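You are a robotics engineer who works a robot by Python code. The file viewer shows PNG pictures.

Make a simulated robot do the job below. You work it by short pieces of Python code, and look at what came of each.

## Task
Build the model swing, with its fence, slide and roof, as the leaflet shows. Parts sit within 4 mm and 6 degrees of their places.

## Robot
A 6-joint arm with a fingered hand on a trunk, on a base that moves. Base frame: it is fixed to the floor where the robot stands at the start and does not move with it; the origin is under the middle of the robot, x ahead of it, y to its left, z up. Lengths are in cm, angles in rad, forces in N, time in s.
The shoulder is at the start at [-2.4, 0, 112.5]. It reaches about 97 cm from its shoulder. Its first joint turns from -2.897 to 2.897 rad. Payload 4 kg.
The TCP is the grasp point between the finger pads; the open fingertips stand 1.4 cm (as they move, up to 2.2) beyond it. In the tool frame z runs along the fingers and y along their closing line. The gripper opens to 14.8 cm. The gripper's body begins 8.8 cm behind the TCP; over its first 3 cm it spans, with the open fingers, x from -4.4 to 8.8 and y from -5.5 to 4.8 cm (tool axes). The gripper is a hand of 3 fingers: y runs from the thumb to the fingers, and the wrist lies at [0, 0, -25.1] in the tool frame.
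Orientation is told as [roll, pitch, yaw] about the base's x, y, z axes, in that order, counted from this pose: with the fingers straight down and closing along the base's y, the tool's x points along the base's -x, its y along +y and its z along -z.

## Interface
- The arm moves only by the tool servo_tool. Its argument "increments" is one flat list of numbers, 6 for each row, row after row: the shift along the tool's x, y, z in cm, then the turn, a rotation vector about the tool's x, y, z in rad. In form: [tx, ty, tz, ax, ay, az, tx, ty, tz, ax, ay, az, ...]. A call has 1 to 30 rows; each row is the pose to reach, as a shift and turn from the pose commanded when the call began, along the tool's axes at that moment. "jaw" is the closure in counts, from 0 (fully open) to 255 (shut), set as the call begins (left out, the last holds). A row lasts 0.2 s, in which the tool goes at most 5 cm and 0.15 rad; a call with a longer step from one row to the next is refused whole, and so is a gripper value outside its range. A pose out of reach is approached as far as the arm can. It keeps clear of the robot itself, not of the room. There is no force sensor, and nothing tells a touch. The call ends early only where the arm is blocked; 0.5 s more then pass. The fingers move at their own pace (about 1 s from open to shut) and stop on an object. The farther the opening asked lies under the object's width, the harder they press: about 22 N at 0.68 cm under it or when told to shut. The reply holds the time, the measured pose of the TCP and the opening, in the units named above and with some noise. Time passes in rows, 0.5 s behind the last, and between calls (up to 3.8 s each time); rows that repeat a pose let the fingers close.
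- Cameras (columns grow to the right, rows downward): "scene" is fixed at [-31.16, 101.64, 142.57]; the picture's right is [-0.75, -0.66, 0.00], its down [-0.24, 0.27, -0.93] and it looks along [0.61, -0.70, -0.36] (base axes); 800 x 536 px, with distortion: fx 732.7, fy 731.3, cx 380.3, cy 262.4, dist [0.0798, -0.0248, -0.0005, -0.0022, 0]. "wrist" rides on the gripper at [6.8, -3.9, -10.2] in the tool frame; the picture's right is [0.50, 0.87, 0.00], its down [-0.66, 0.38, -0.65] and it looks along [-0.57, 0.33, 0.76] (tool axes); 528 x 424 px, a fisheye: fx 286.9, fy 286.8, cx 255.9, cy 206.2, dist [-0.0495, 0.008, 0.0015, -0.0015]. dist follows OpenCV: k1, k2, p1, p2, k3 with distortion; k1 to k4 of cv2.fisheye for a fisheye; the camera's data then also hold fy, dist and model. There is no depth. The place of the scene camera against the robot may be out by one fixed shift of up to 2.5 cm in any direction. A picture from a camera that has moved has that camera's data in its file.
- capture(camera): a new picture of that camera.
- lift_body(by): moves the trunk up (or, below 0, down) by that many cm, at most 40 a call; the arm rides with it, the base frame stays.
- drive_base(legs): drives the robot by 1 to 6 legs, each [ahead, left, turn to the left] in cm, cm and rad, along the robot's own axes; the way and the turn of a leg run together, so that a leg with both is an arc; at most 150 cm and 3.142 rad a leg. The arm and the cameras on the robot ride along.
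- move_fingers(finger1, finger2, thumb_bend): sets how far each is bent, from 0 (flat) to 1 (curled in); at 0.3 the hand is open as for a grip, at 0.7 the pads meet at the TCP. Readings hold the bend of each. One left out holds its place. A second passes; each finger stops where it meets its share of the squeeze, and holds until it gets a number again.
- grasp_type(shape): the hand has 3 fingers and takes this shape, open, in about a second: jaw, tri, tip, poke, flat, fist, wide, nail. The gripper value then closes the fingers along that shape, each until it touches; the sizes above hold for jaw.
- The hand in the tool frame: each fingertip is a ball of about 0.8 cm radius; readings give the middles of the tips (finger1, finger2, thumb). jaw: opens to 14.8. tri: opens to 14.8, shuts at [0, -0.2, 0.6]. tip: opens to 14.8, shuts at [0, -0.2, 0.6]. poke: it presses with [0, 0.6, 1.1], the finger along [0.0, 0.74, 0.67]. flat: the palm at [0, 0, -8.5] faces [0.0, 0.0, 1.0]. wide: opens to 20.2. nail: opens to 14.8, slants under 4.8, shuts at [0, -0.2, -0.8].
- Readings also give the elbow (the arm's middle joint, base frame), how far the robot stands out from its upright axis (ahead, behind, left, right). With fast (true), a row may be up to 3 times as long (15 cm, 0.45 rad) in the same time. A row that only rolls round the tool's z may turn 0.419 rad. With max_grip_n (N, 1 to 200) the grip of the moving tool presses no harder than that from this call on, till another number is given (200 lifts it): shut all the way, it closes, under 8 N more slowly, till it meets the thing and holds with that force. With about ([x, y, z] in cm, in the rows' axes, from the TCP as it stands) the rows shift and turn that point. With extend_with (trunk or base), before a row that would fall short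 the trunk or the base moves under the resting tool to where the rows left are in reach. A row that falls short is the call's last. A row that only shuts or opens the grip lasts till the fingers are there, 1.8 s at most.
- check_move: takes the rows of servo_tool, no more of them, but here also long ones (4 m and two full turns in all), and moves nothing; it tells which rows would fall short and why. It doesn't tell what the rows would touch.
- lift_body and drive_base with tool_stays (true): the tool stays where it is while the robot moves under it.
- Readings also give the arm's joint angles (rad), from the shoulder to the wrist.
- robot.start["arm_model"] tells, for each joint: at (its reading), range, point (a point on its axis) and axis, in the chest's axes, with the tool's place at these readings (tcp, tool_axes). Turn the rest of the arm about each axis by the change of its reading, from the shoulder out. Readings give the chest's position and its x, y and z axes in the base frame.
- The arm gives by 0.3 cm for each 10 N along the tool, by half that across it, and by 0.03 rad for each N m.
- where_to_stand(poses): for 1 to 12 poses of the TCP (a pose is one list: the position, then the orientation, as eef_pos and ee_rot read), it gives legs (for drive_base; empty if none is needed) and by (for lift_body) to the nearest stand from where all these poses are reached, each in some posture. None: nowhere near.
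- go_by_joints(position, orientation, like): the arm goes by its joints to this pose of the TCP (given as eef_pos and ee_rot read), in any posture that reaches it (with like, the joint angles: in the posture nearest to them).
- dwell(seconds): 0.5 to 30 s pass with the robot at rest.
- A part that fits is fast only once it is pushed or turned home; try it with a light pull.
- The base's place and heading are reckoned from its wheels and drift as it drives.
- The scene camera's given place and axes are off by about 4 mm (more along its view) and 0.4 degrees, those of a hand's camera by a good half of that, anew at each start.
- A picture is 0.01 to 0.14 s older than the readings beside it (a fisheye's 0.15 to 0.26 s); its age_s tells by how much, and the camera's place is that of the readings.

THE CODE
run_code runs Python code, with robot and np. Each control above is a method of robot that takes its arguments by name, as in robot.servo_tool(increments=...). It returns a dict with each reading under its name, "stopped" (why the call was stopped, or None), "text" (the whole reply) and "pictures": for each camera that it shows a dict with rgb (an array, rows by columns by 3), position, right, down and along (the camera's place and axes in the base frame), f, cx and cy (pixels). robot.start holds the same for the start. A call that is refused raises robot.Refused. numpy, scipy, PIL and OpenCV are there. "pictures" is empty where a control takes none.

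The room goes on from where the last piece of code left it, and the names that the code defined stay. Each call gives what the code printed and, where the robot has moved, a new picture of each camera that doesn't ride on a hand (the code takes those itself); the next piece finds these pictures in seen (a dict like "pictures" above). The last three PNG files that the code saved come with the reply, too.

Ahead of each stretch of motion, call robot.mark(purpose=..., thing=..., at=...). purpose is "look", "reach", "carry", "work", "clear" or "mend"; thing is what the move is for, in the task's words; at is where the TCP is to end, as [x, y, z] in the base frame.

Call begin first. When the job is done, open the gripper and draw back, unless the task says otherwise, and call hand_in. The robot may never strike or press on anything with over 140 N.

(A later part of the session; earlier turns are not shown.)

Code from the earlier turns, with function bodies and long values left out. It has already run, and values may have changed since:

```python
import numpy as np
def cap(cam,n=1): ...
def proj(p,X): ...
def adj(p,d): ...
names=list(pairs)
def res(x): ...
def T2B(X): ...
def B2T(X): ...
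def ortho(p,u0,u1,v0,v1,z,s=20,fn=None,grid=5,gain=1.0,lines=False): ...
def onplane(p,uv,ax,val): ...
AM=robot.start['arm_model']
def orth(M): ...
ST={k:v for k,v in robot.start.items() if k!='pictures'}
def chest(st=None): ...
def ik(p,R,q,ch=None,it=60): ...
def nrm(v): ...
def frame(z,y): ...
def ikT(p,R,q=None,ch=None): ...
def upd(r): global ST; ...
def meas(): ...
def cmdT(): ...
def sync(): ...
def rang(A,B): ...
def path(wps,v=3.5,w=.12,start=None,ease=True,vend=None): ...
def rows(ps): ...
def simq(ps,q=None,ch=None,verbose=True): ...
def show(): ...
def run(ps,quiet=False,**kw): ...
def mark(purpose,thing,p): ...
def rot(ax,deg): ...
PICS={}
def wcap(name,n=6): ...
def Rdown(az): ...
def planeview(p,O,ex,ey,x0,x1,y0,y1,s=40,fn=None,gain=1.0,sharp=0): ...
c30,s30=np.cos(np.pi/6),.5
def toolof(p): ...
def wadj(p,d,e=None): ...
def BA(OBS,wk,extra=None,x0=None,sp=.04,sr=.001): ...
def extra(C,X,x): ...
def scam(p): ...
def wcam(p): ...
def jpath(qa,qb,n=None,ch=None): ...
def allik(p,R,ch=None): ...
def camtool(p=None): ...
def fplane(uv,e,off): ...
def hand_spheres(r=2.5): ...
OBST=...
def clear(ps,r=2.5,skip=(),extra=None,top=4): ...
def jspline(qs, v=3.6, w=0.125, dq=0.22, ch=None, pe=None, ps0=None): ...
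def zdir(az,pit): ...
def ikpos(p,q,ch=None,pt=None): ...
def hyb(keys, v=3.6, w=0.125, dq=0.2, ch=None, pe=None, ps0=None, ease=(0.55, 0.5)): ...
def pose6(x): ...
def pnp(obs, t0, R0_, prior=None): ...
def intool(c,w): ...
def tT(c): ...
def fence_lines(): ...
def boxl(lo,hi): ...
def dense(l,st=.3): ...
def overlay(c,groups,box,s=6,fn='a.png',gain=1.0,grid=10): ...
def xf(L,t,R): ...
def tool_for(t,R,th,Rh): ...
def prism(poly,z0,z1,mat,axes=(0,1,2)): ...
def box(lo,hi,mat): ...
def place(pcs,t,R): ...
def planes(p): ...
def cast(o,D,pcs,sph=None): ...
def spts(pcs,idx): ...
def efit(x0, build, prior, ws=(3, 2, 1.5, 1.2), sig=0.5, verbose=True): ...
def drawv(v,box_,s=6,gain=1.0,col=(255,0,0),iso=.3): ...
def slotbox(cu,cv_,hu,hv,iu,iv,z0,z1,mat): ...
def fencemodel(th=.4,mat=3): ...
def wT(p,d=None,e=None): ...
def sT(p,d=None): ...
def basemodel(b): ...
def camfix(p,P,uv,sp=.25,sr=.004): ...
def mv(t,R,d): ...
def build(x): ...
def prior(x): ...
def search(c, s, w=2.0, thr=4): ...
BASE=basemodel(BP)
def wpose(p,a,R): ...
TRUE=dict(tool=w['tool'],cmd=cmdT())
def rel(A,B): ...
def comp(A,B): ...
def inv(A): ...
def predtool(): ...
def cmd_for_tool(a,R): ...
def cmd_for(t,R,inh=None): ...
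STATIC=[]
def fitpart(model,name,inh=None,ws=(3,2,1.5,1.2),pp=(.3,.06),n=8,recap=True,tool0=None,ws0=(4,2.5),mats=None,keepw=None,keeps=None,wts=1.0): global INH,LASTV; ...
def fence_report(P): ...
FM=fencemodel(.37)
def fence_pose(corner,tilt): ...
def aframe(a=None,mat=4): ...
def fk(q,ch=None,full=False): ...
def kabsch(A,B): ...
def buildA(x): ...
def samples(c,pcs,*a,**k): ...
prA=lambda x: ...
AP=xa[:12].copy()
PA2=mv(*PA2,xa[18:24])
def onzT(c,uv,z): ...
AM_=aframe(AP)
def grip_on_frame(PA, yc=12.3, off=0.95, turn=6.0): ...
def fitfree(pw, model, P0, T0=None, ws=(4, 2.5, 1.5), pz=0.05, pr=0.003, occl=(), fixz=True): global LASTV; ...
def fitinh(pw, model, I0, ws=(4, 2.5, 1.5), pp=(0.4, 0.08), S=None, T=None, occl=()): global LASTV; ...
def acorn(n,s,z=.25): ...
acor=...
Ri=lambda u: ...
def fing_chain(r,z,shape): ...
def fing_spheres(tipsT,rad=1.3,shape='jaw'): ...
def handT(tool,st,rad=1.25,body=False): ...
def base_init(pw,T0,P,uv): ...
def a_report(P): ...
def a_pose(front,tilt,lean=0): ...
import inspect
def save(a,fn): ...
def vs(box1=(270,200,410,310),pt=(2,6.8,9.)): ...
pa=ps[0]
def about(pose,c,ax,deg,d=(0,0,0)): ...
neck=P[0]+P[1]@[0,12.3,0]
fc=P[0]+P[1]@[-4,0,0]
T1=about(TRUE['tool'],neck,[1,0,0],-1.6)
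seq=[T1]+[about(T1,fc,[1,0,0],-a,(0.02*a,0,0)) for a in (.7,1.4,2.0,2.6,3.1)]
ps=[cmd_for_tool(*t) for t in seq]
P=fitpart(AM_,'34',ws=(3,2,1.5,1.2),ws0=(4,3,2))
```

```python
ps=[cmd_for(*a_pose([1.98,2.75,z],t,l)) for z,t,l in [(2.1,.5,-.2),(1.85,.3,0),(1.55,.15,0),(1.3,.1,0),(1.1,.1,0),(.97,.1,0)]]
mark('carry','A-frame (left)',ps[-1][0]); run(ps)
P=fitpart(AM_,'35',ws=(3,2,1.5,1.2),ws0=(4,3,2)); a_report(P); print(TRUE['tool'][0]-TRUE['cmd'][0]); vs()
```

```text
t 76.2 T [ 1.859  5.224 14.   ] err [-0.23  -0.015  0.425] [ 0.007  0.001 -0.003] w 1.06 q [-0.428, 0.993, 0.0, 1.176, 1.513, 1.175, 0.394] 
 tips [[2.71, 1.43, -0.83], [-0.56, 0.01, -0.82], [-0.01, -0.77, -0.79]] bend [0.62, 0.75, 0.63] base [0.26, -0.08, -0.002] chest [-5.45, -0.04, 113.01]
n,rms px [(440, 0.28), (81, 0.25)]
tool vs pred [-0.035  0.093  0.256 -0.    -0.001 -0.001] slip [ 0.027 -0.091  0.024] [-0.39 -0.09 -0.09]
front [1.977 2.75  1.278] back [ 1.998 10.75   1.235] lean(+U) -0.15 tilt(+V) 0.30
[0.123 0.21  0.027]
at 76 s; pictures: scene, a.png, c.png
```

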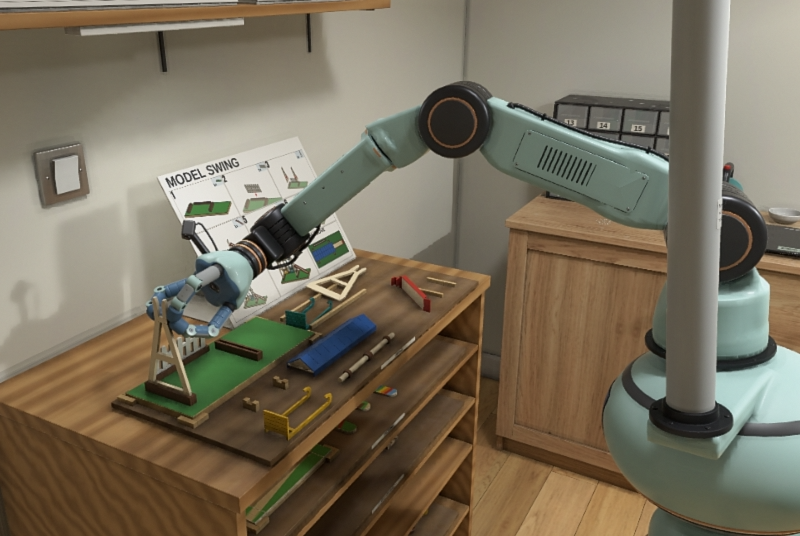

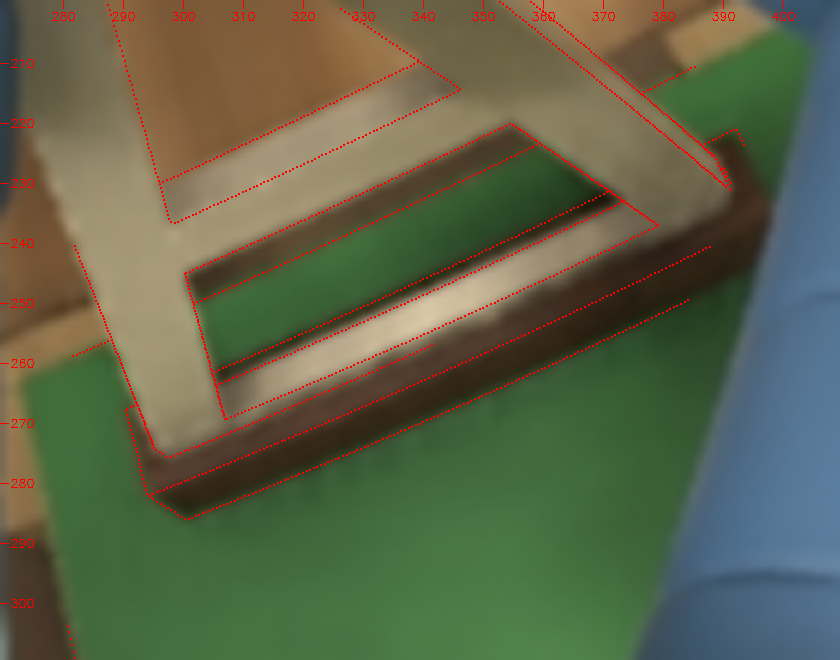

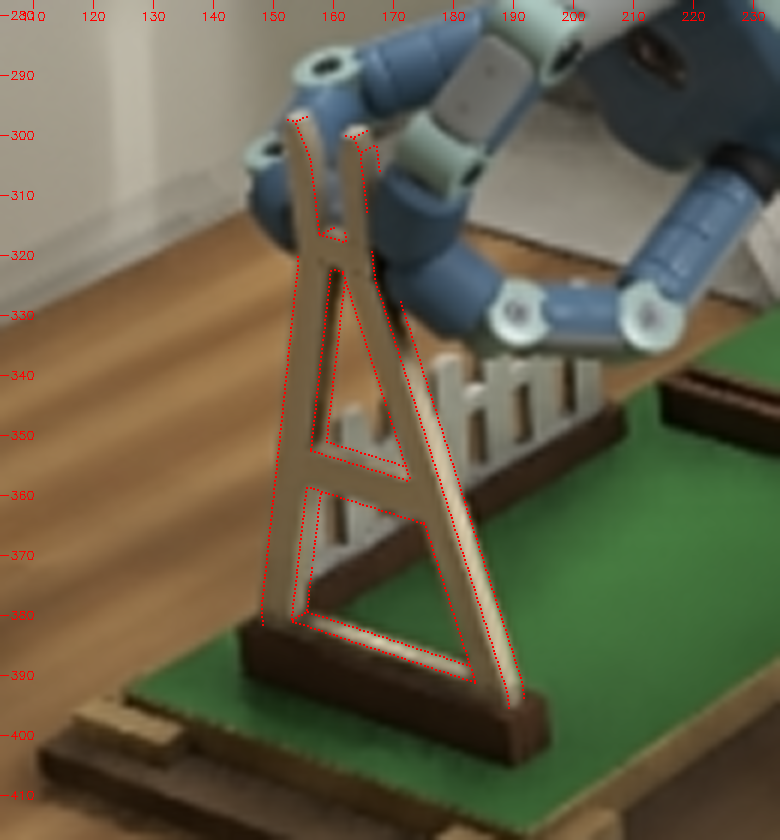

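```python
PA_home=P
print(PA2); 
t,R=PA2
for y,hw in [(10.5,1.6),(11.9,1.21),(12.74,1.21),(14,1.2),(15.5,1.1)]:
    print(y,(t+R@[hw,y,0]).round(2),(t+R@[-hw,y,0]).round(2))
print(AP)
for p in AM_: print(p['V'][:len(p['V'])//2,:2].round(2).tolist())
for k in ['w21','w22','w23','w24','w25','w26','w27','w3','w4']:
    c=wT(PICS[k]); print(k,c['position'].round(1),c['along'].round(2),PICS[k]['st']['fingertips'] if 'st' in PICS[k] else None)
save(np.vstack([np.hstack([PICS['w21']['rgb'],PICS['w22']['rgb']]),np.hstack([PICS['w23']['rgb'],PICS['w25']['rgb']])]),'a.png')
```

```text
(array([44.534,  8.841,  0.989]), array([[ 0.028,  1.   , -0.   ],
       [-0.982,  0.027, -0.187],
       [-0.186,  0.005,  0.982]]))
10.5 [55.07  7.56  0.75] [54.98 10.7   1.34]
11.9 [56.46  7.98  0.83] [56.4  10.36  1.28]
12.74 [57.3   8.    0.83] [57.23 10.38  1.28]
14 [58.56  8.05  0.84] [58.49 10.4   1.29]
15.5 [60.06  8.19  0.87] [60.   10.35  1.28]
[ 0.5    3.997  1.725  2.993 11.924  1.213  0.18  12.736  0.423 15.543  5.719  6.768]
[[-3.9, 0.0], [3.9, 0.0], [4.0, 0.15], [4.0, 1.73], [-4.0, 1.73], [-4.0, 0.15]]
[[-1.21, 11.92], [1.21, 11.92], [1.21, 12.74], [-1.21, 12.74]]
[[-2.19, 5.72], [2.19, 5.72], [1.9, 6.77], [-1.9, 6.77]]
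[[2.99, 1.73], [4.0, 1.73], [1.21, 11.92], [0.18, 11.92]]
[[0.42, 12.74], [1.21, 12.74], [1.21, 15.19], [1.04, 15.54], [0.76, 15.54], [0.42, 14.74]]
[[-2.99, 1.73], [-4.0, 1.73], [-1.21, 11.92], [-0.18, 11.92]]
[[-0.42, 12.74], [-1.21, 12.74], [-1.21, 15.19], [-1.04, 15.54], [-0.76, 15.54], [-0.42, 14.74]]
w21 [ 40.1 -17.   18.4] [ 0.3   0.59 -0.76] [[6.99, 4.08, 0.77], [-6.96, 4.06, 0.72], [0.01, -8.08, 0.61]]
w22 [ 40.5 -16.5  13.5] [ 0.35  0.55 -0.76] [[2.76, 1.6, -0.69], [-2.8, 1.55, -0.7], [-0.03, -3.72, -0.2]]
w23 [ 40.5 -16.9  12.2] [ 0.35  0.55 -0.76] [[2.38, 1.35, -0.74], [-2.49, 1.41, -0.85], [-0.03, -2.81, -0.76]]
w24 [ 40.3 -16.6  11.8] [ 0.35  0.55 -0.76] [[2.53, 1.47, -0.85], [-2.61, 1.55, -0.8], [-0.05, -2.98, -0.8]]
w25 [ 40.6 -16.5  10.6] [ 0.35  0.55 -0.76] [[2.53, 1.47, -0.85], [-2.46, 1.48, -0.84], [-0.05, -2.98, -0.8]]
w26 [ 40.6 -16.5  10.6] [ 0.35  0.55 -0.76] [[2.65, 1.48, -0.84], [-1.04, 0.36, -0.68], [-0.05, -1.43, -0.71]]
w27 [ 40.6 -16.7  13.9] [ 0.35  0.55 -0.76] [[2.74, 1.44, -0.86], [-0.47, 0.15, -0.75], [0.02, -0.88, -0.87]]
w3 [61.3 -7.1 17.2] [-0.    0.66 -0.76] [[7.16, 4.11, 0.64], [-7.09, 4.11, 0.59], [0.0, -8.2, 0.61]]
w4 [56.9  6.9 13.8] [ 0.65 -0.07 -0.76] [[1.43, 0.84, 0.51], [-1.44, 0.81, 0.51], [0.0, -1.7, 0.59]]
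at 76 s; pictures: a.png
```

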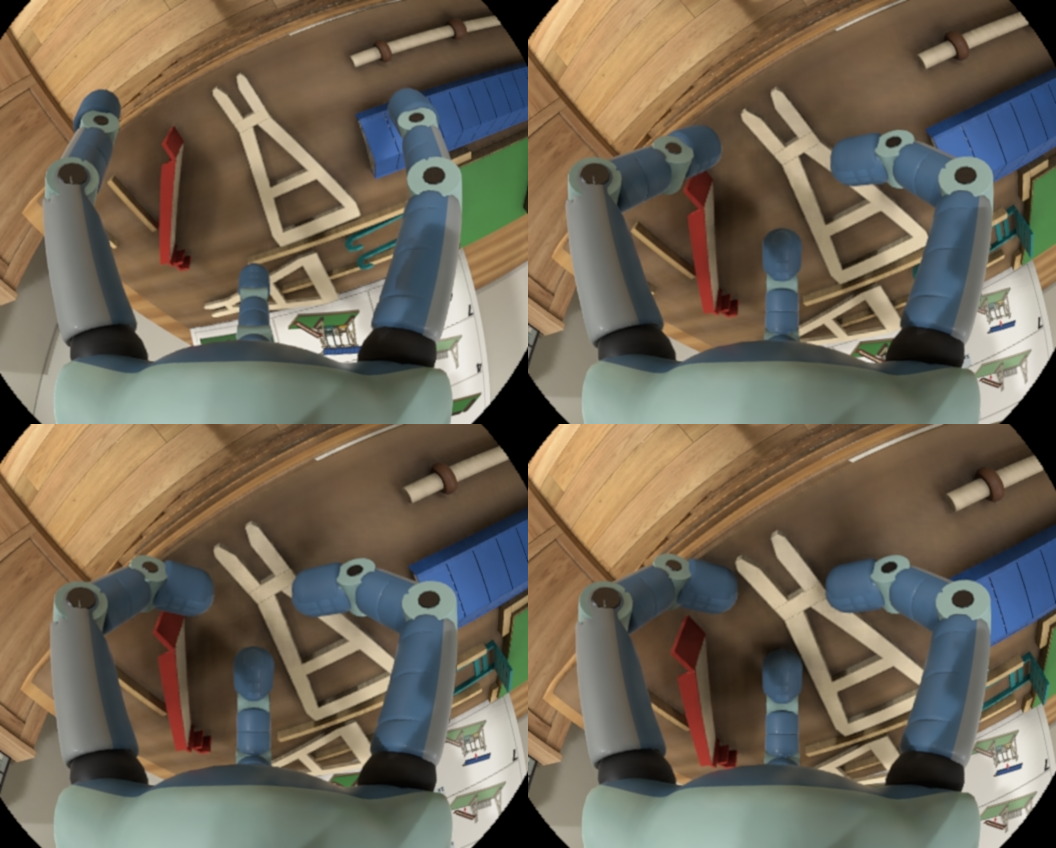

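```python
for k,p in PICS.items():
    if k[0]=='w' and 'st' in p:
        f=np.array(p['st']['fingertips']); print(k,p['st'].get('shape'),np.hypot(f[:,0],f[:,1]).round(2),f[:,2].round(2))
save(np.hstack([PICS['w3']['rgb'],PICS['w4']['rgb']]),'a.png')
print(robot.start['arm_model'])
```

```text
w0 jaw [8.26 8.2  8.2 ] [0.64 0.59 0.61]
w1 jaw [8.26 8.2  8.2 ] [0.64 0.59 0.61]
w2 jaw [8.26 8.2  8.2 ] [0.64 0.59 0.61]
w3 jaw [8.26 8.2  8.2 ] [0.64 0.59 0.61]
w4 jaw [1.66 1.65 1.7 ] [0.51 0.51 0.59]
w5 jaw [1.9  1.45 1.75] [0.68 0.49 0.67]
w6 jaw [1.77 2.06 1.84] [0.64 0.7  0.65]
w7 jaw [1.75 1.75 1.72] [0.55 0.64 0.55]
w8 jaw [1.82 1.75 1.72] [0.64 0.64 0.55]
w9 jaw [1.6  1.23 1.75] [0.57 0.4  0.67]
w10 jaw [1.69 1.64 1.68] [0.62 0.6  0.64]
w11 jaw [1.78 1.97 1.89] [0.47 0.58 0.52]
w12 jaw [1.9  1.97 1.93] [0.51 0.58 0.46]
w13 jaw [1.58 1.41 1.84] [0.33 0.3  0.3 ]
w14 jaw [2.9  2.89 2.83] [0.63 0.55 0.63]
w15 jaw [0.85 0.82 0.96] [0.43 0.47 0.5 ]
w16 jaw [0.68 0.64 0.83] [0.35 0.53 0.5 ]
w17 jaw [0.68 0.64 0.83] [0.35 0.53 0.5 ]
w18 jaw [0.68 0.64 0.83] [0.35 0.53 0.5 ]
w19 jaw [0.68 0.64 0.83] [0.35 0.53 0.5 ]
w20 jaw [0.68 0.61 0.83] [0.35 0.33 0.5 ]
w21 nail [8.09 8.06 8.08] [0.77 0.72 0.61]
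w22 nail [3.19 3.2  3.72] [-0.69 -0.7  -0.2 ]
w22b nail [3.19 3.2  3.72] [-0.69 -0.7  -0.2 ]
w23 nail [2.74 2.86 2.81] [-0.74 -0.85 -0.76]
w24 nail [2.93 3.04 2.98] [-0.85 -0.8  -0.8 ]
w25 nail [2.93 2.87 2.98] [-0.85 -0.84 -0.8 ]
w26 nail [3.04 1.1  1.43] [-0.84 -0.68 -0.71]
w27 nail [3.1  0.49 0.88] [-0.86 -0.75 -0.87]
w28 nail [3.1  0.49 0.88] [-0.86 -0.75 -0.87]
w29 nail [3.1  0.49 0.88] [-0.86 -0.75 -0.87]
w30 nail [3.1  0.49 0.88] [-0.86 -0.75 -0.87]
w31 nail [3.1  0.49 0.88] [-0.86 -0.75 -0.87]
w32 nail [2.97 0.59 0.96] [-0.82 -0.83 -0.78]
w33 nail [3.04 0.56 0.77] [-0.83 -0.79 -0.79]
w34 nail [3.04 0.56 0.77] [-0.83 -0.79 -0.79]
w35 nail [3.06 0.56 0.77] [-0.83 -0.82 -0.79]
{'at': [-0.74683, -0.14469, 0.0, 1.89246, -0.09355, 1.2973, -0.80303], 'range': [[-2.86234, 2.86234], [-1.46608, 2.05949], [0.0, 0.0], [0.03491, 2.56563], [-2.86234, 2.86234], [-2.00713, 2.00713], [-3.00197, 3.00197]], 'point': [[3.0, 0.0, -16.75], [3.0, 0.0, 0.0], [1.81, -1.1, 11.11], [1.8, -1.11, 37.6], [10.28, 6.74, 39.39], [27.26, 22.45, 35.25], [28.19, 22.45, 28.32]], 'axis': [[0.0, 0.0, -1.0], [-0.6793, 0.7339, 0.0], [0.0, 0.0, 0.0], [-0.6793, 0.7339, 0.0], [0.7224, 0.6687, -0.1761], [-0.6884, 0.7195, -0.0919], [0.1323, -0.0001, -0.9912]], 'slides': [False, False, False, False, False, False, False], 'tcp': [30.57, 22.45, 10.41], 'tool_axes': [[-0.9912, 0.0, -0.1323], [0.0, 1.0, -0.0001], [0.1323, -0.0001, -0.9912]]}
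at 76 s; pictures: a.png
```

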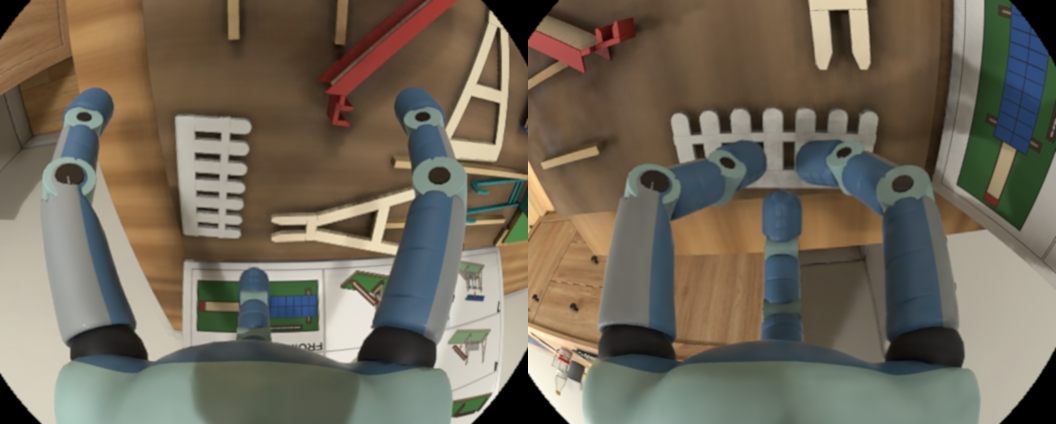

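```python
def grip_A2(PA,yc=12.3,off=.95,turn=-6,tiltfrac=.55,zf1=1.2):
    t,R=PA; n=nrm(np.array([0,0,1.])*(1-tiltfrac)+R[:,2]*tiltfrac); yy=nrm(R[:,1]-n*(R[:,1]@n)); R2=np.c_[np.cross(yy,n),yy,n]
    p,Rt=grip_on_frame((t+R@[0,yc,0],R2),0,off,turn)
    tip=p+Rt@[c30*3.0,1.5,.6]; p=p+Rt[:,2]*(tip[2]-zf1)/(-Rt[2,2])
    return p,Rt
G2=grip_A2(PA2); print(G2)
for q in allik(*G2): print(q.round(2))
for e in ([c30,.5],[-c30,.5],[0,-1]):
    for r in (3.3,2.1): print(r,rel(PA2,(G2[0]+G2[1]@[e[0]*r,e[1]*r,.6],np.eye(3)))[0].round(2),(G2[0]+G2[1]@[e[0]*r,e[1]*r,.6]).round(2))
I2=rel(G2,PA2)
TB=comp(a_pose([17.02,2.78,1.2],0),inv(I2)); print(TB)
for q in allik(*TB): print(q.round(2))
```

```text
(array([56.902, 10.021,  2.105]), array([[ 0.432, -0.902,  0.   ],
       [-0.897, -0.43 ,  0.103],
       [-0.093, -0.045, -0.995]]))
[ 0.04  0.97  0.    0.97  0.04  0.97 -2.28]
3.3 [ 2.3  12.06  0.55] [56.65  6.81  1.17]
2.1 [ 1.11 12.18  0.45] [56.74  8.    1.29]
3.3 [-2.9   9.73  0.12] [54.18 11.94  1.7 ]
2.1 [-2.2  10.7   0.18] [55.17 11.26  1.63]
3.3 [-2.31 15.41  0.16] [59.88 11.5   1.66]
2.1 [-1.82 14.32  0.2 ] [58.8  10.99  1.6 ]
(array([17.895,  5.758, 13.602]), array([[ 0.076,  0.036, -0.996],
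       [ 0.91 ,  0.405,  0.084],
       [ 0.407, -0.914, -0.002]]))
[-0.16  1.06  0.    1.24 -1.55 -1.52 -2.85]
[-0.16  1.06  0.    1.24  1.59  1.52  0.29]
at 76 s; pictures: none, as the robot has not moved
```

```python
mark('clear','A-frame (left)',cmdT()[0])
upd(robot.grasp_type(shape='jaw')); show()
P=fitpart(AM_,'36',inh=rel(predtool(),PA_home),ws=(3,2,1.5,1.2),ws0=(4,3,2)); a_report(P); print(TRUE['tool'][0]-TRUE['cmd'][0]); vs(); save(PICS['w36']['rgb'],'b.png')
```

```text
t 77.1 T [ 1.985  5.291 13.67 ] err [-0.104  0.051  0.095] [ 0.004  0.    -0.001] w 14.08 q [-0.428, 0.998, 0.0, 1.175, 1.511, 1.173, 0.396] 
 tips [[6.82, 4.06, 0.73], [-6.73, 3.98, 0.86], [0.06, -7.82, 0.66]] bend [0.32, 0.32, 0.32] base [0.26, -0.08, -0.002] chest [-5.4, 0.0, 113.0]
n,rms px [(500, 0.49), (79, 0.47)]
tool vs pred [ 0.026  0.174  0.016 -0.    -0.006  0.004] slip [ 0.04  -0.036  0.326] [ 0.54 -1.39 -0.24]
front [2.111 2.883 1.582] back [ 2.136 10.883  1.612] lean(+U) -1.90 tilt(+V) -0.21
[0.149 0.383 0.043]
at 77 s; pictures: scene, a.png, c.png, b.png
```

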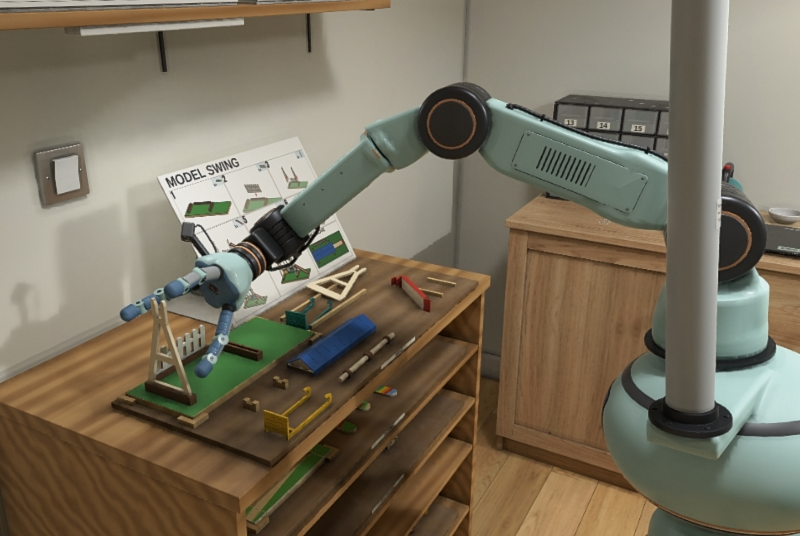

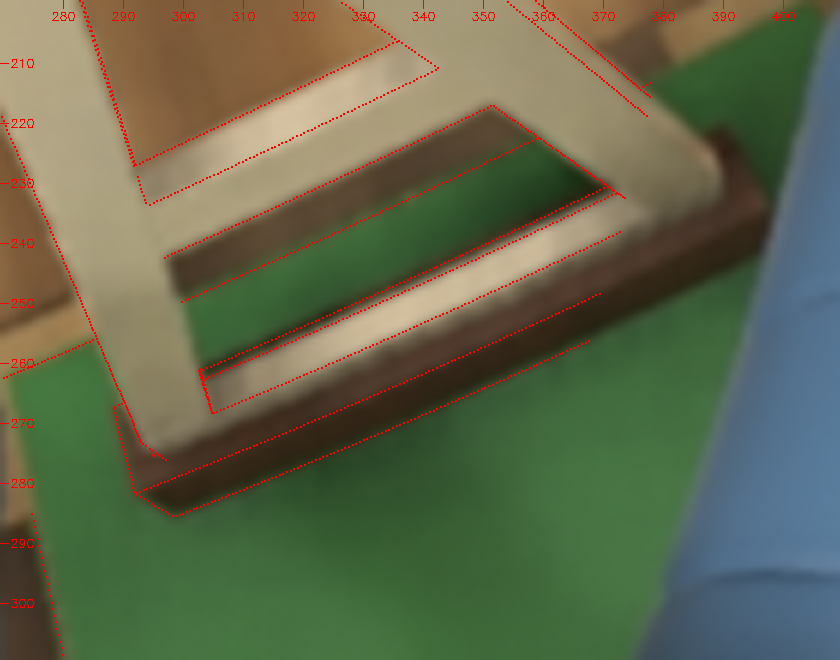

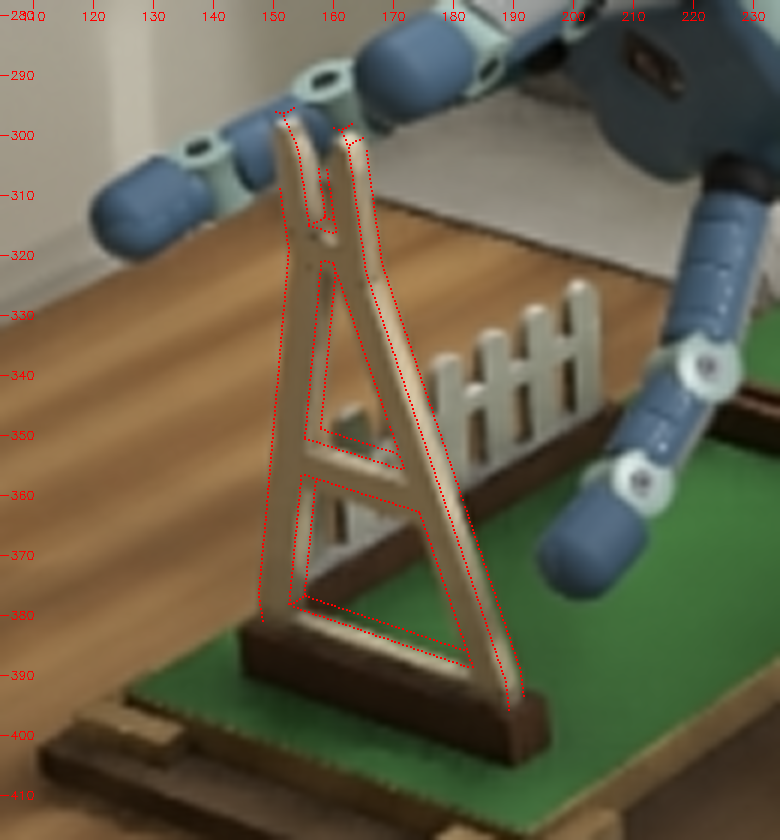

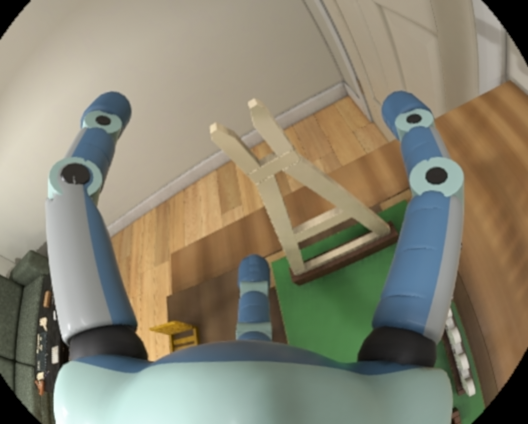

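```python
T0=(cmdT()[0]+[.16,.24,-.22],PICS and predtool()[1])
T0=(T0[0],cmdT()[1]@np.eye(3)); 
T0=fitfree(PICS['w36'],BASE+STATIC+place(AM_,*PA_home),(np.zeros(3),np.eye(3)),T0)
P=fitpart(AM_,'36',inh=rel(T0,PA_home),tool0=T0,recap=False,ws=(2,1.5,1.2),ws0=None); a_report(P); print(TRUE['tool'][0]-TRUE['cmd'][0]); vs()
PA_home=P
OBST['frameA']=([1.7,2.7,0],[2.3,10.8,16.8])
OBST['frameAlow']=OBST.pop('frameA')
def tri_boxes(u,name):
    OBST[name+'1']=([u-.3,2.7,0],[u+.3,10.85,5]); OBST[name+'2']=([u-.3,3.3,5],[u+.3,10.25,8]); OBST[name+'3']=([u-.3,4.1,8],[u+.3,9.45,11]); OBST[name+'4']=([u-.3,4.95,11],[u+.3,8.6,13]); OBST[name+'5']=([u-.3,5.5,13],[u+.3,8.05,16.8])
OBST.pop('frameAlow'); tri_boxes(1.98,'frA')
c0=cmdT(); q0=np.array(ST['joint angles'])
pre=(G2[0]-G2[1][:,2]*4.5,G2[1]); qe,_=ikT(*pre,q=[0,.9,0,1,0,1,-2.2]); print(qe)
w0=q0[4:]; w1=qe[4:]
keys=[(c0[0],w0),(c0[0]+[8,-.3,2],w0*.95+w1*.05),(np.array([30,5,17.5]),w0*.55+w1*.45),(np.array([50,8.5,13.]),w0*.12+w1*.88),(pre[0],w1)]
ps,Q=hyb(keys,pe=pre); print(len(ps)); simq(ps); print(clear(ps,r=3.8)); print(clear(ps[2:],r=3.8)); print(clear(ps[:6],r=8.2))
```

```text
n,rms px [(516, 0.36)]
hand - cmd [ 0.103  0.081 -0.148  0.004  0.016 -0.002] sd [0.025 0.01  0.025 0.001 0.002 0.002]
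n,rms px [(547, 0.28), (86, 0.25)]
tool vs pred [-0.092  0.055  0.056 -0.002 -0.009  0.001] slip [-0.001 -0.016 -0.078] [ 0.1  -0.57  0.28]
front [2.012 2.763 1.251] back [ 1.983 10.763  1.207] lean(+U) -1.22 tilt(+V) 0.31
[ 0.171  0.376 -0.312]
[ 0.362  2.037  0.     0.274  1.64   0.899 -1.079]
18
n 18 maxerr 14.60 maxstep [0.35  1.061 0.    0.871 1.351 0.449 1.162] end [ 0.362  2.037  0.     0.274  1.64   0.899 -1.079] min|j6| 0.90
[('frA5', (-0.29, 0, (3.3, 1.9, 1.3))), ('frA4', (0.18, 0, (3.3, 1.9, 1.3))), ('frA3', (0.64, 0, (-3.3, 1.9, 1.3))), ('A2', (1.6, 17, (3.3, 1.9, 1.3)))]
[('A2', (1.6, 15, (3.3, 1.9, 1.3))), ('frA5', (3.64, 0, (3.3, 1.9, 1.3))), ('mat', (3.86, 15, (3.3, 1.9, 1.3))), ('shelf', (4.52, 2, (0.0, 0.0, -25.1)))]
[('frA5', (1.95, 2, (7.1, 4.1, 0.6))), ('frA2', (2.75, 0, (-7.1, 4.1, 0.6))), ('frA1', (2.99, 0, (-7.1, 4.1, 0.6))), ('frA3', (3.27, 0, (-7.1, 4.1, 0.6)))]
at 77 s; pictures: a.png, c.png
```

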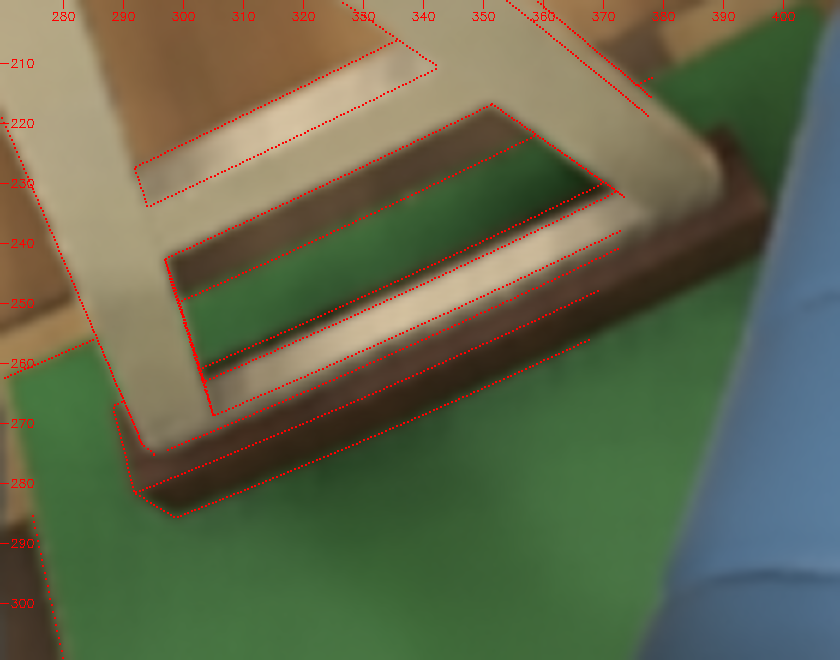

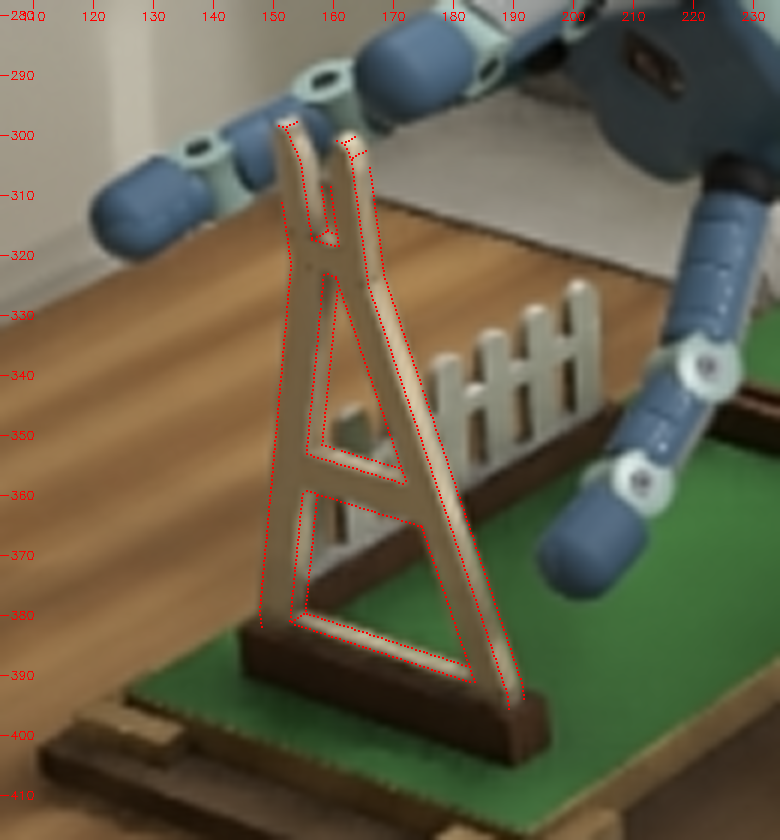

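```python
import types
used=set()
for n,f in list(globals().items()):
    if isinstance(f,types.FunctionType) and f.__globals__ is globals():
        def names(c):
            s=set(c.co_names)
            for k in c.co_consts:
                if isinstance(k,types.CodeType): s|=names(k)
            return s
        used|={x for x in names(f.__code__) if x in globals() and not isinstance(globals()[x],(types.FunctionType,types.ModuleType,type))}
print(sorted(used))
```

```text
['AM', 'AP', 'AP0', 'ARMP', 'AX', 'BASE', 'BP', 'CAMP', 'CMD', 'CT', 'E0', 'FP', 'INH', 'LASTV', 'MC', 'OBST', 'OT', 'PA1', 'PA2', 'PICS', 'R0', 'RA', 'RF', 'RFT', 'RNG', 'RT', 'S0', 'SILONLY', 'SL', 'ST', 'STATIC', 'T', 'TA', 'TRUE', 'W0', 'c30', 'dS', 'dW', 'pairs', 'q0', 'robot', 'tF', 'tipobs', 'tips', 'wk', 'wk2', 'x']
at 77 s; pictures: none, as the robot has not moved
```

```python
q0=np.array(AM['at']); print(B2T(fk(ST['joint angles'])[0]))
STATIC=STATIC+place(AM_,*PA_home) if len(STATIC)==len(FM) else STATIC; print(len(STATIC),len(FM),len(AM_))
cc=cmdT(); qn=np.array(ST['joint angles'])
pre=(G2[0]-G2[1][:,2]*4.0,G2[1]); qe,_=ikT(*pre,q=[0,.9,0,1,0,1,-2.2]); print(qe)
wa=qn[4:]; wb=qe[4:]
keys=[(cc[0],wa),(cc[0]+[8,-.3,1.5],wa*.93+wb*.07),(np.array([30,5,16.5]),wa*.55+wb*.45),(np.array([50,8.5,11.5]),wa*.12+wb*.88),(pre[0],wb)]
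ps,Q=hyb(keys,pe=pre); print(len(ps)); simq(ps); print(clear(ps,r=3.8)); print(clear(ps[1:],r=3.8)); print(clear(ps[:6],r=8.2)); print(Q.round(2))
```

```text
[ 1.979  5.25  13.642]
16 9 7
[ 0.043  0.902  0.     0.99   0.036  1.017 -2.278]
30
n 30 maxerr 0.00 maxstep [0.047 0.062 0.    0.072 0.055 0.006 0.1  ] end [ 0.043  0.902  0.     0.99   0.036  1.017 -2.278] min|j6| 1.02
[('frA4', (0.0, 0, (3.3, 1.9, 1.3))), ('frA5', (0.17, 0, (3.3, 1.9, 1.3))), ('frA3', (0.52, 0, (-3.3, 1.9, 1.3))), ('A2', (1.11, 29, (3.3, 1.9, 1.3)))]
[('A2', (1.11, 28, (3.3, 1.9, 1.3))), ('frA5', (2.83, 0, (0.0, -3.8, 1.3))), ('mat', (3.37, 28, (3.3, 1.9, 1.3))), ('frA4', (3.47, 0, (3.3, 1.9, 1.3)))]
[('frA2', (2.66, 0, (-7.1, 4.1, 0.6))), ('frA1', (2.87, 0, (-7.1, 4.1, 0.6))), ('frA3', (3.34, 0, (-7.1, 4.1, 0.6))), ('frA4', (4.06, 0, (7.1, 4.1, 0.6)))]
[[-0.4   0.96  0.    1.23  1.49  1.17  0.36]
 [-0.35  0.9   0.    1.3   1.45  1.17  0.28]
 [-0.31  0.85  0.    1.35  1.39  1.16  0.18]
 [-0.27  0.82  0.    1.37  1.34  1.15  0.09]
 [-0.25  0.79  0.    1.38  1.29  1.15 -0.01]
 [-0.23  0.77  0.    1.38  1.24  1.14 -0.1 ]
 [-0.21  0.75  0.    1.39  1.19  1.14 -0.19]
 [-0.19  0.73  0.    1.39  1.14  1.13 -0.28]
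 [-0.17  0.72  0.    1.38  1.09  1.13 -0.37]
 [-0.16  0.7   0.    1.38  1.04  1.12 -0.46]
 [-0.14  0.69  0.    1.38  0.99  1.12 -0.55]
 [-0.13  0.67  0.    1.37  0.94  1.11 -0.64]
 [-0.11  0.66  0.    1.37  0.89  1.11 -0.74]
 [-0.1   0.65  0.    1.36  0.84  1.1  -0.83]
 [-0.09  0.65  0.    1.36  0.79  1.1  -0.92]
 [-0.08  0.64  0.    1.34  0.73  1.09 -1.01]
 [-0.07  0.64  0.    1.33  0.68  1.09 -1.1 ]
 [-0.06  0.65  0.    1.31  0.63  1.08 -1.19]
 [-0.05  0.65  0.    1.29  0.58  1.07 -1.29]
 [-0.04  0.66  0.    1.27  0.53  1.07 -1.38]
 [-0.03  0.67  0.    1.25  0.48  1.06 -1.47]
 [-0.03  0.68  0.    1.23  0.43  1.06 -1.56]
 [-0.02  0.7   0.    1.21  0.38  1.05 -1.66]
 [-0.01  0.71  0.    1.18  0.33  1.05 -1.75]
 [-0.01  0.73  0.    1.16  0.28  1.04 -1.84]
 [ 0.    0.75  0.    1.13  0.22  1.04 -1.94]
 [ 0.01  0.78  0.    1.1   0.17  1.03 -2.03]
 [ 0.02  0.82  0.    1.06  0.12  1.03 -2.13]
 [ 0.04  0.87  0.    1.02  0.06  1.02 -2.23]
 [ 0.04  0.9   0.    0.99  0.04  1.02 -2.28]]
at 77 s; pictures: none, as the robot has not moved
```

```python
ps,Q=hyb(keys,pe=pre,w=.138,v=4.2); print(len(ps))
mark('reach','A-frame (right)',G2[0]); run(ps,jaw=155,max_grip_n=10)
pw=wcap('w37',8); PICS['s37']=cap('scene',8)
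TG=fitfree(pw,AM_,PA2,T0=None)
save(drawv(LASTV[0],(0,0,528,424),2),'a.png')
```

```text
27
t 83.1 T [56.917  9.503  6.19 ] err [ 0.016 -0.106  0.106] [0.002 0.001 0.005] w 5.7 q [0.045, 0.892, 0.0, 1.005, 0.04, 1.011, -2.285] 
 tips [[3.22, 1.84, 0.61], [-3.23, 1.92, 0.52], [0.0, -3.62, 0.59]] bend [0.54, 0.54, 0.55] base [0.26, -0.08, -0.002] chest [-5.41, 0.0, 113.0]
n,rms px [(239, 0.13)]
hand - cmd [ 0.037 -0.098  0.106 -0.     0.006  0.001] sd [0.026 0.027 0.051 0.003 0.003 0.001]
at 83 s; pictures: scene, a.png
```

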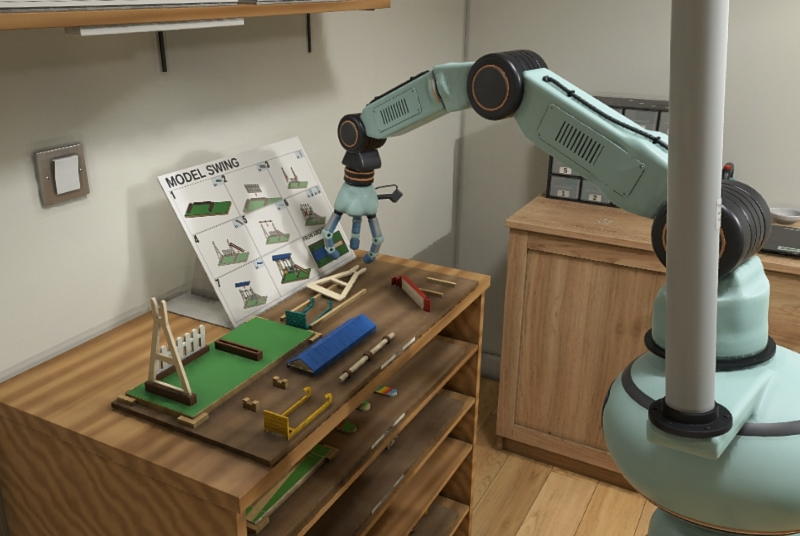

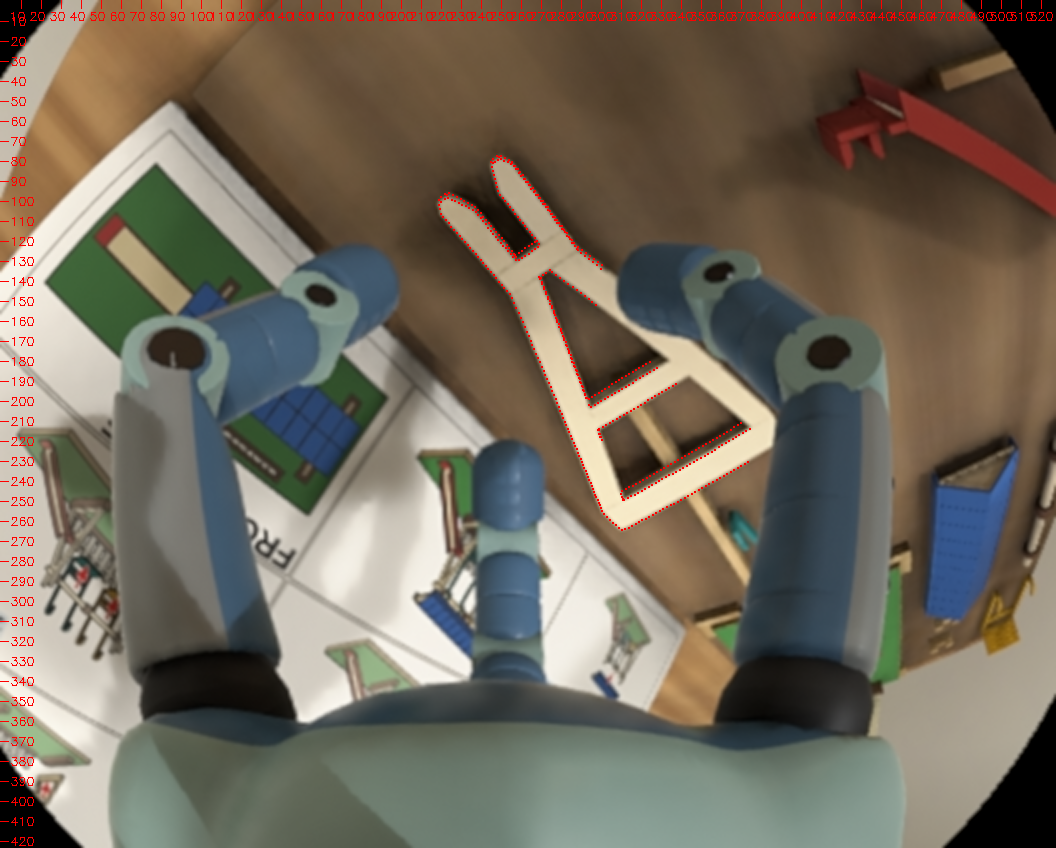

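```python
TRUE['tool']=TG; TRUE['cmd']=cmdT()
G2=grip_A2(PA2,yc=12.15,off=.95,zf1=1.22)
run(path([cmd_for_tool(*G2)],v=1.6),jaw=162)
pw=wcap('w38',8)
TG=fitfree(pw,AM_,PA2,T0=predtool()); TRUE['tool']=TG; TRUE['cmd']=cmdT()
print(TG[0]-G2[0])
for tp in ST['fingertips']: w=TG[0]+TG[1]@np.array(tp); print(w.round(2),rel(PA2,(w,np.eye(3)))[0].round(2))
save(drawv(LASTV[0],(130,60,420,300),3),'a.png')
```

```text
t 84.6 T [56.587  9.938  2.23 ] err [-0.127 -0.175  0.211] [0.002 0.007 0.   ] w 5.32 q [0.038, 0.965, 0.0, 0.979, 0.037, 0.963, -2.276] 
 tips [[2.88, 1.68, 0.57], [-2.89, 1.71, 0.64], [0.04, -3.51, 0.63]] bend [0.56, 0.56, 0.56] base [0.26, -0.08, -0.002] chest [-5.43, 0.0, 113.0]
n,rms px [(255, 0.13)]
hand - cmd [ 0.03   0.082 -0.102  0.002  0.002  0.005] sd [0.024 0.016 0.032 0.003 0.002 0.001]
[ 0.03   0.082 -0.102]
[56.53  6.85  1.11] [ 2.27 11.93  0.49]
[53.98 12.01  1.59] [-2.96  9.53 -0.  ]
[59.96 11.65  1.54] [-2.43 15.5   0.02]
at 85 s; pictures: scene, a.png
```

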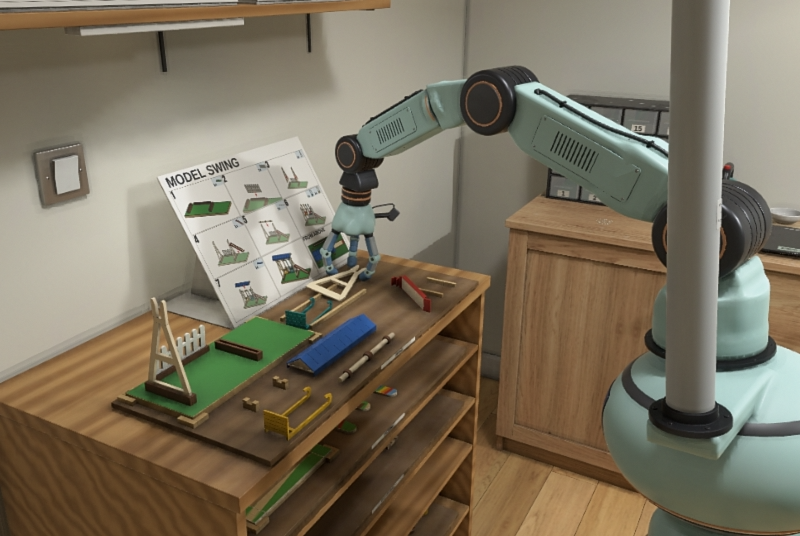

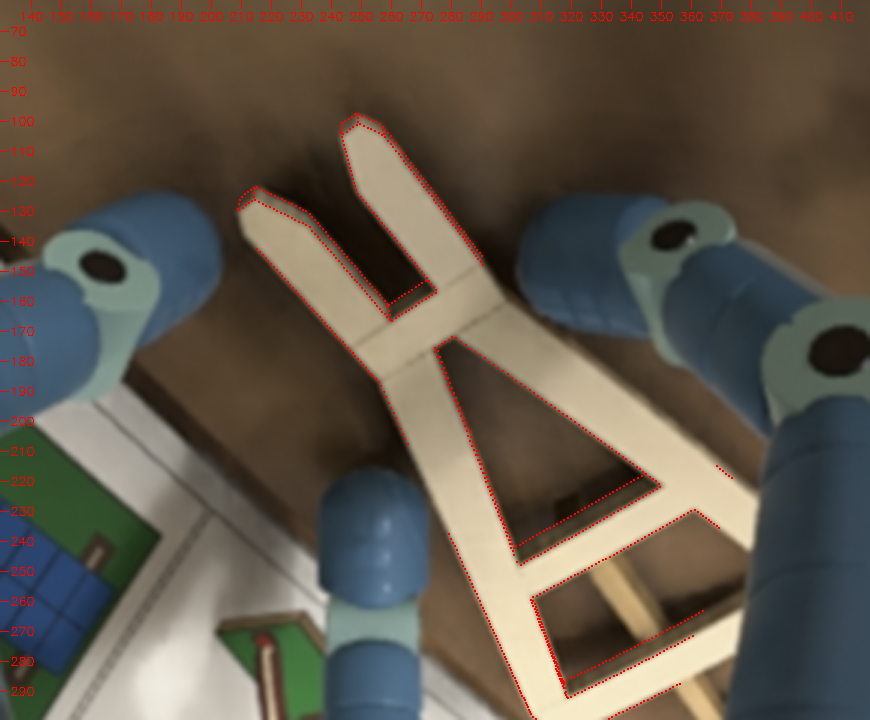

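```python
c=cmdT(); c=(c[0]+[0,0,.05],c[1])
run([c],jaw=255,max_grip_n=8)
pw=wcap('w39',8)
I2=fitinh(pw,AM_,rel(predtool(),PA2)); print(I2); 
for tp in ST['fingertips']: print(rel(I2,(np.array(tp),np.eye(3)))[0].round(2))
save(drawv(LASTV[0],(130,60,420,300),3),'a.png')
```

```text
t 85.7 T [56.644  9.916  2.19 ] err [-0.071 -0.197  0.121] [-0.001  0.002  0.001] w 2.61 q [0.037, 0.963, 0.0, 0.983, 0.03, 0.962, -2.272] 
 tips [[2.51, 1.53, 0.6], [-1.84, 1.0, 0.75], [-0.02, -1.81, 0.68]] bend [0.59, 0.63, 0.65] base [0.26, -0.08, -0.002] chest [-5.41, 0.03, 112.9]
n,rms px [(206, 0.16)]
shift [-0.386 -0.122 -0.193] turn [-1.57  2.26  1.13] sd [0.027 0.025 0.026 0.005 0.005 0.001]
(array([-4.505, 11.491,  0.787]), array([[ 0.903,  0.429,  0.033],
       [ 0.429, -0.903,  0.012],
       [ 0.035,  0.003, -0.999]]))
[ 2.05 12.01  0.29]
[-2.1  10.62 -0.  ]
[-1.66 13.94  0.09]
at 86 s; pictures: scene, a.png
```

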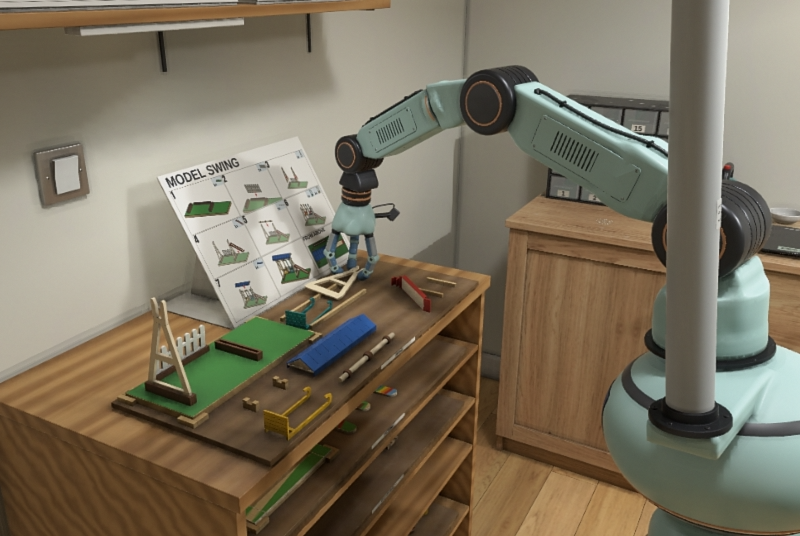

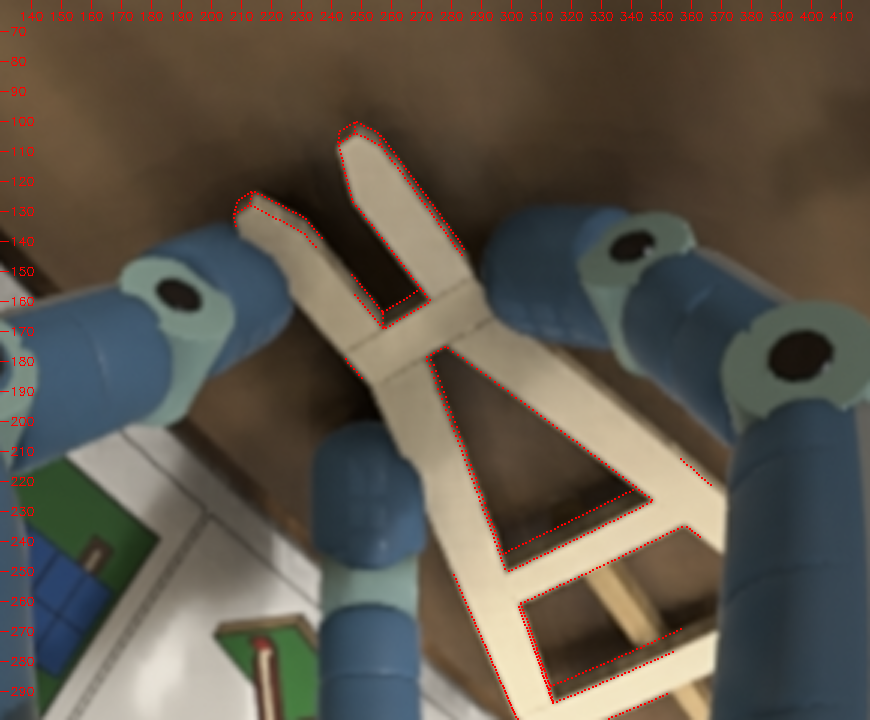

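```python
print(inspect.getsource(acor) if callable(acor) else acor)
INH=I2
def acor2(I): 
    pts=[[x,0,0] for x in (-4,-2,0,2,4)]+[[s*3,5.5,0] for s in(-1,1)]+[[0,15.5,0]]
    return np.c_[np.array(pts,float)@I[1].T+I[0],np.full(len(pts),.3)]
OFFB=np.array([.16,.2,-.22])
TB=comp(a_pose([17.02,2.85,3.3],3),inv(INH)); TBc=(TB[0]-OFFB,TB[1]); qe,_=ikT(*TBc,q=[-.16,1.06,0,1.24,1.59,1.52,.29]); print(qe,TBc[0])
cc=cmdT(); qn=np.array(ST['joint angles']); wa=qn[4:]; wb=qe[4:]
up=(cc[0]+[0,-.3,3.5],cc[1]); p1=path([up],v=1.3,ease=False)
keys=[(up[0],wa),(np.array([53,7.5,11]),wa*.9+wb*.1),(np.array([38,4.5,17.5]),wa*.5+wb*.5),(np.array([23,5,18.5]),wa*.12+wb*.88),(TBc[0],wb)]
ps,Q=hyb(keys,pe=TBc,ps0=up,w=.13,v=3.6); print(len(ps)); simq(p1+ps); print(clear(ps,r=2.5,skip=('A2',),extra=acor2(INH),top=7))
```

```text
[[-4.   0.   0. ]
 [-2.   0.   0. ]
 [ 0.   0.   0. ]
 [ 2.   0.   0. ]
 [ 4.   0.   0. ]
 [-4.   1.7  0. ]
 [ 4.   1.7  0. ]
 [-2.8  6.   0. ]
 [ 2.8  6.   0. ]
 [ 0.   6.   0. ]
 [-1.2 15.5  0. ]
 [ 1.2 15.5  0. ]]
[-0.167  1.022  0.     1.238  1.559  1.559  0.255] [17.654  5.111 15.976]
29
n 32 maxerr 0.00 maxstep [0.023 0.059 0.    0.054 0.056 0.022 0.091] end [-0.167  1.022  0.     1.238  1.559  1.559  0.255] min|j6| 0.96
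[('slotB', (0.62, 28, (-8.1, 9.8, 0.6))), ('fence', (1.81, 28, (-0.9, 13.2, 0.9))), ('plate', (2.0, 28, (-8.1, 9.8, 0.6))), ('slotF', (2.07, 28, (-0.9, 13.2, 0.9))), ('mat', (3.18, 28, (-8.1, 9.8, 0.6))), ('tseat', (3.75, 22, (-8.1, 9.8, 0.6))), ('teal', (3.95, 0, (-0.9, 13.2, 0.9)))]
at 86 s; pictures: none, as the robot has not moved
```

```python
mark('carry','A-frame (right)',TBc[0]+[0,0,-2])
run(p1)
pw=wcap('w40',8)
I2=fitinh(pw,AM_,INH); print(I2); INH=I2
for tp in ST['fingertips']: print(rel(I2,(np.array(tp),np.eye(3)))[0].round(2))
save(drawv(LASTV[0],(0,0,528,424),2),'a.png')
```

```text
t 86.8 T [56.53   9.858  5.72 ] err [-0.185  0.044  0.151] [0.    0.003 0.001] w 1.14 q [0.037, 0.909, 0.0, 0.986, 0.03, 1.011, -2.269] 
 tips [[2.84, 1.63, 0.64], [-0.7, 0.4, 0.57], [-0.03, -0.67, 0.58]] bend [0.57, 0.7, 0.7] base [0.26, -0.08, -0.002] chest [-5.42, 0.03, 112.9]
n,rms px [(103, 0.57)]
shift [ 0.22  -0.267 -0.256] turn [-1.81  5.93 -0.19] sd [0.11  0.089 0.103 0.013 0.01  0.005]
(array([-4.285, 11.223,  0.531]), array([[ 0.902,  0.426, -0.071],
       [ 0.425, -0.905, -0.019],
       [-0.072, -0.013, -0.997]]))
[ 2.34 11.71 -0.43]
[-1.37 11.32 -0.08]
[-1.22 12.57 -0.12]
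at 87 s; pictures: scene, a.png
```

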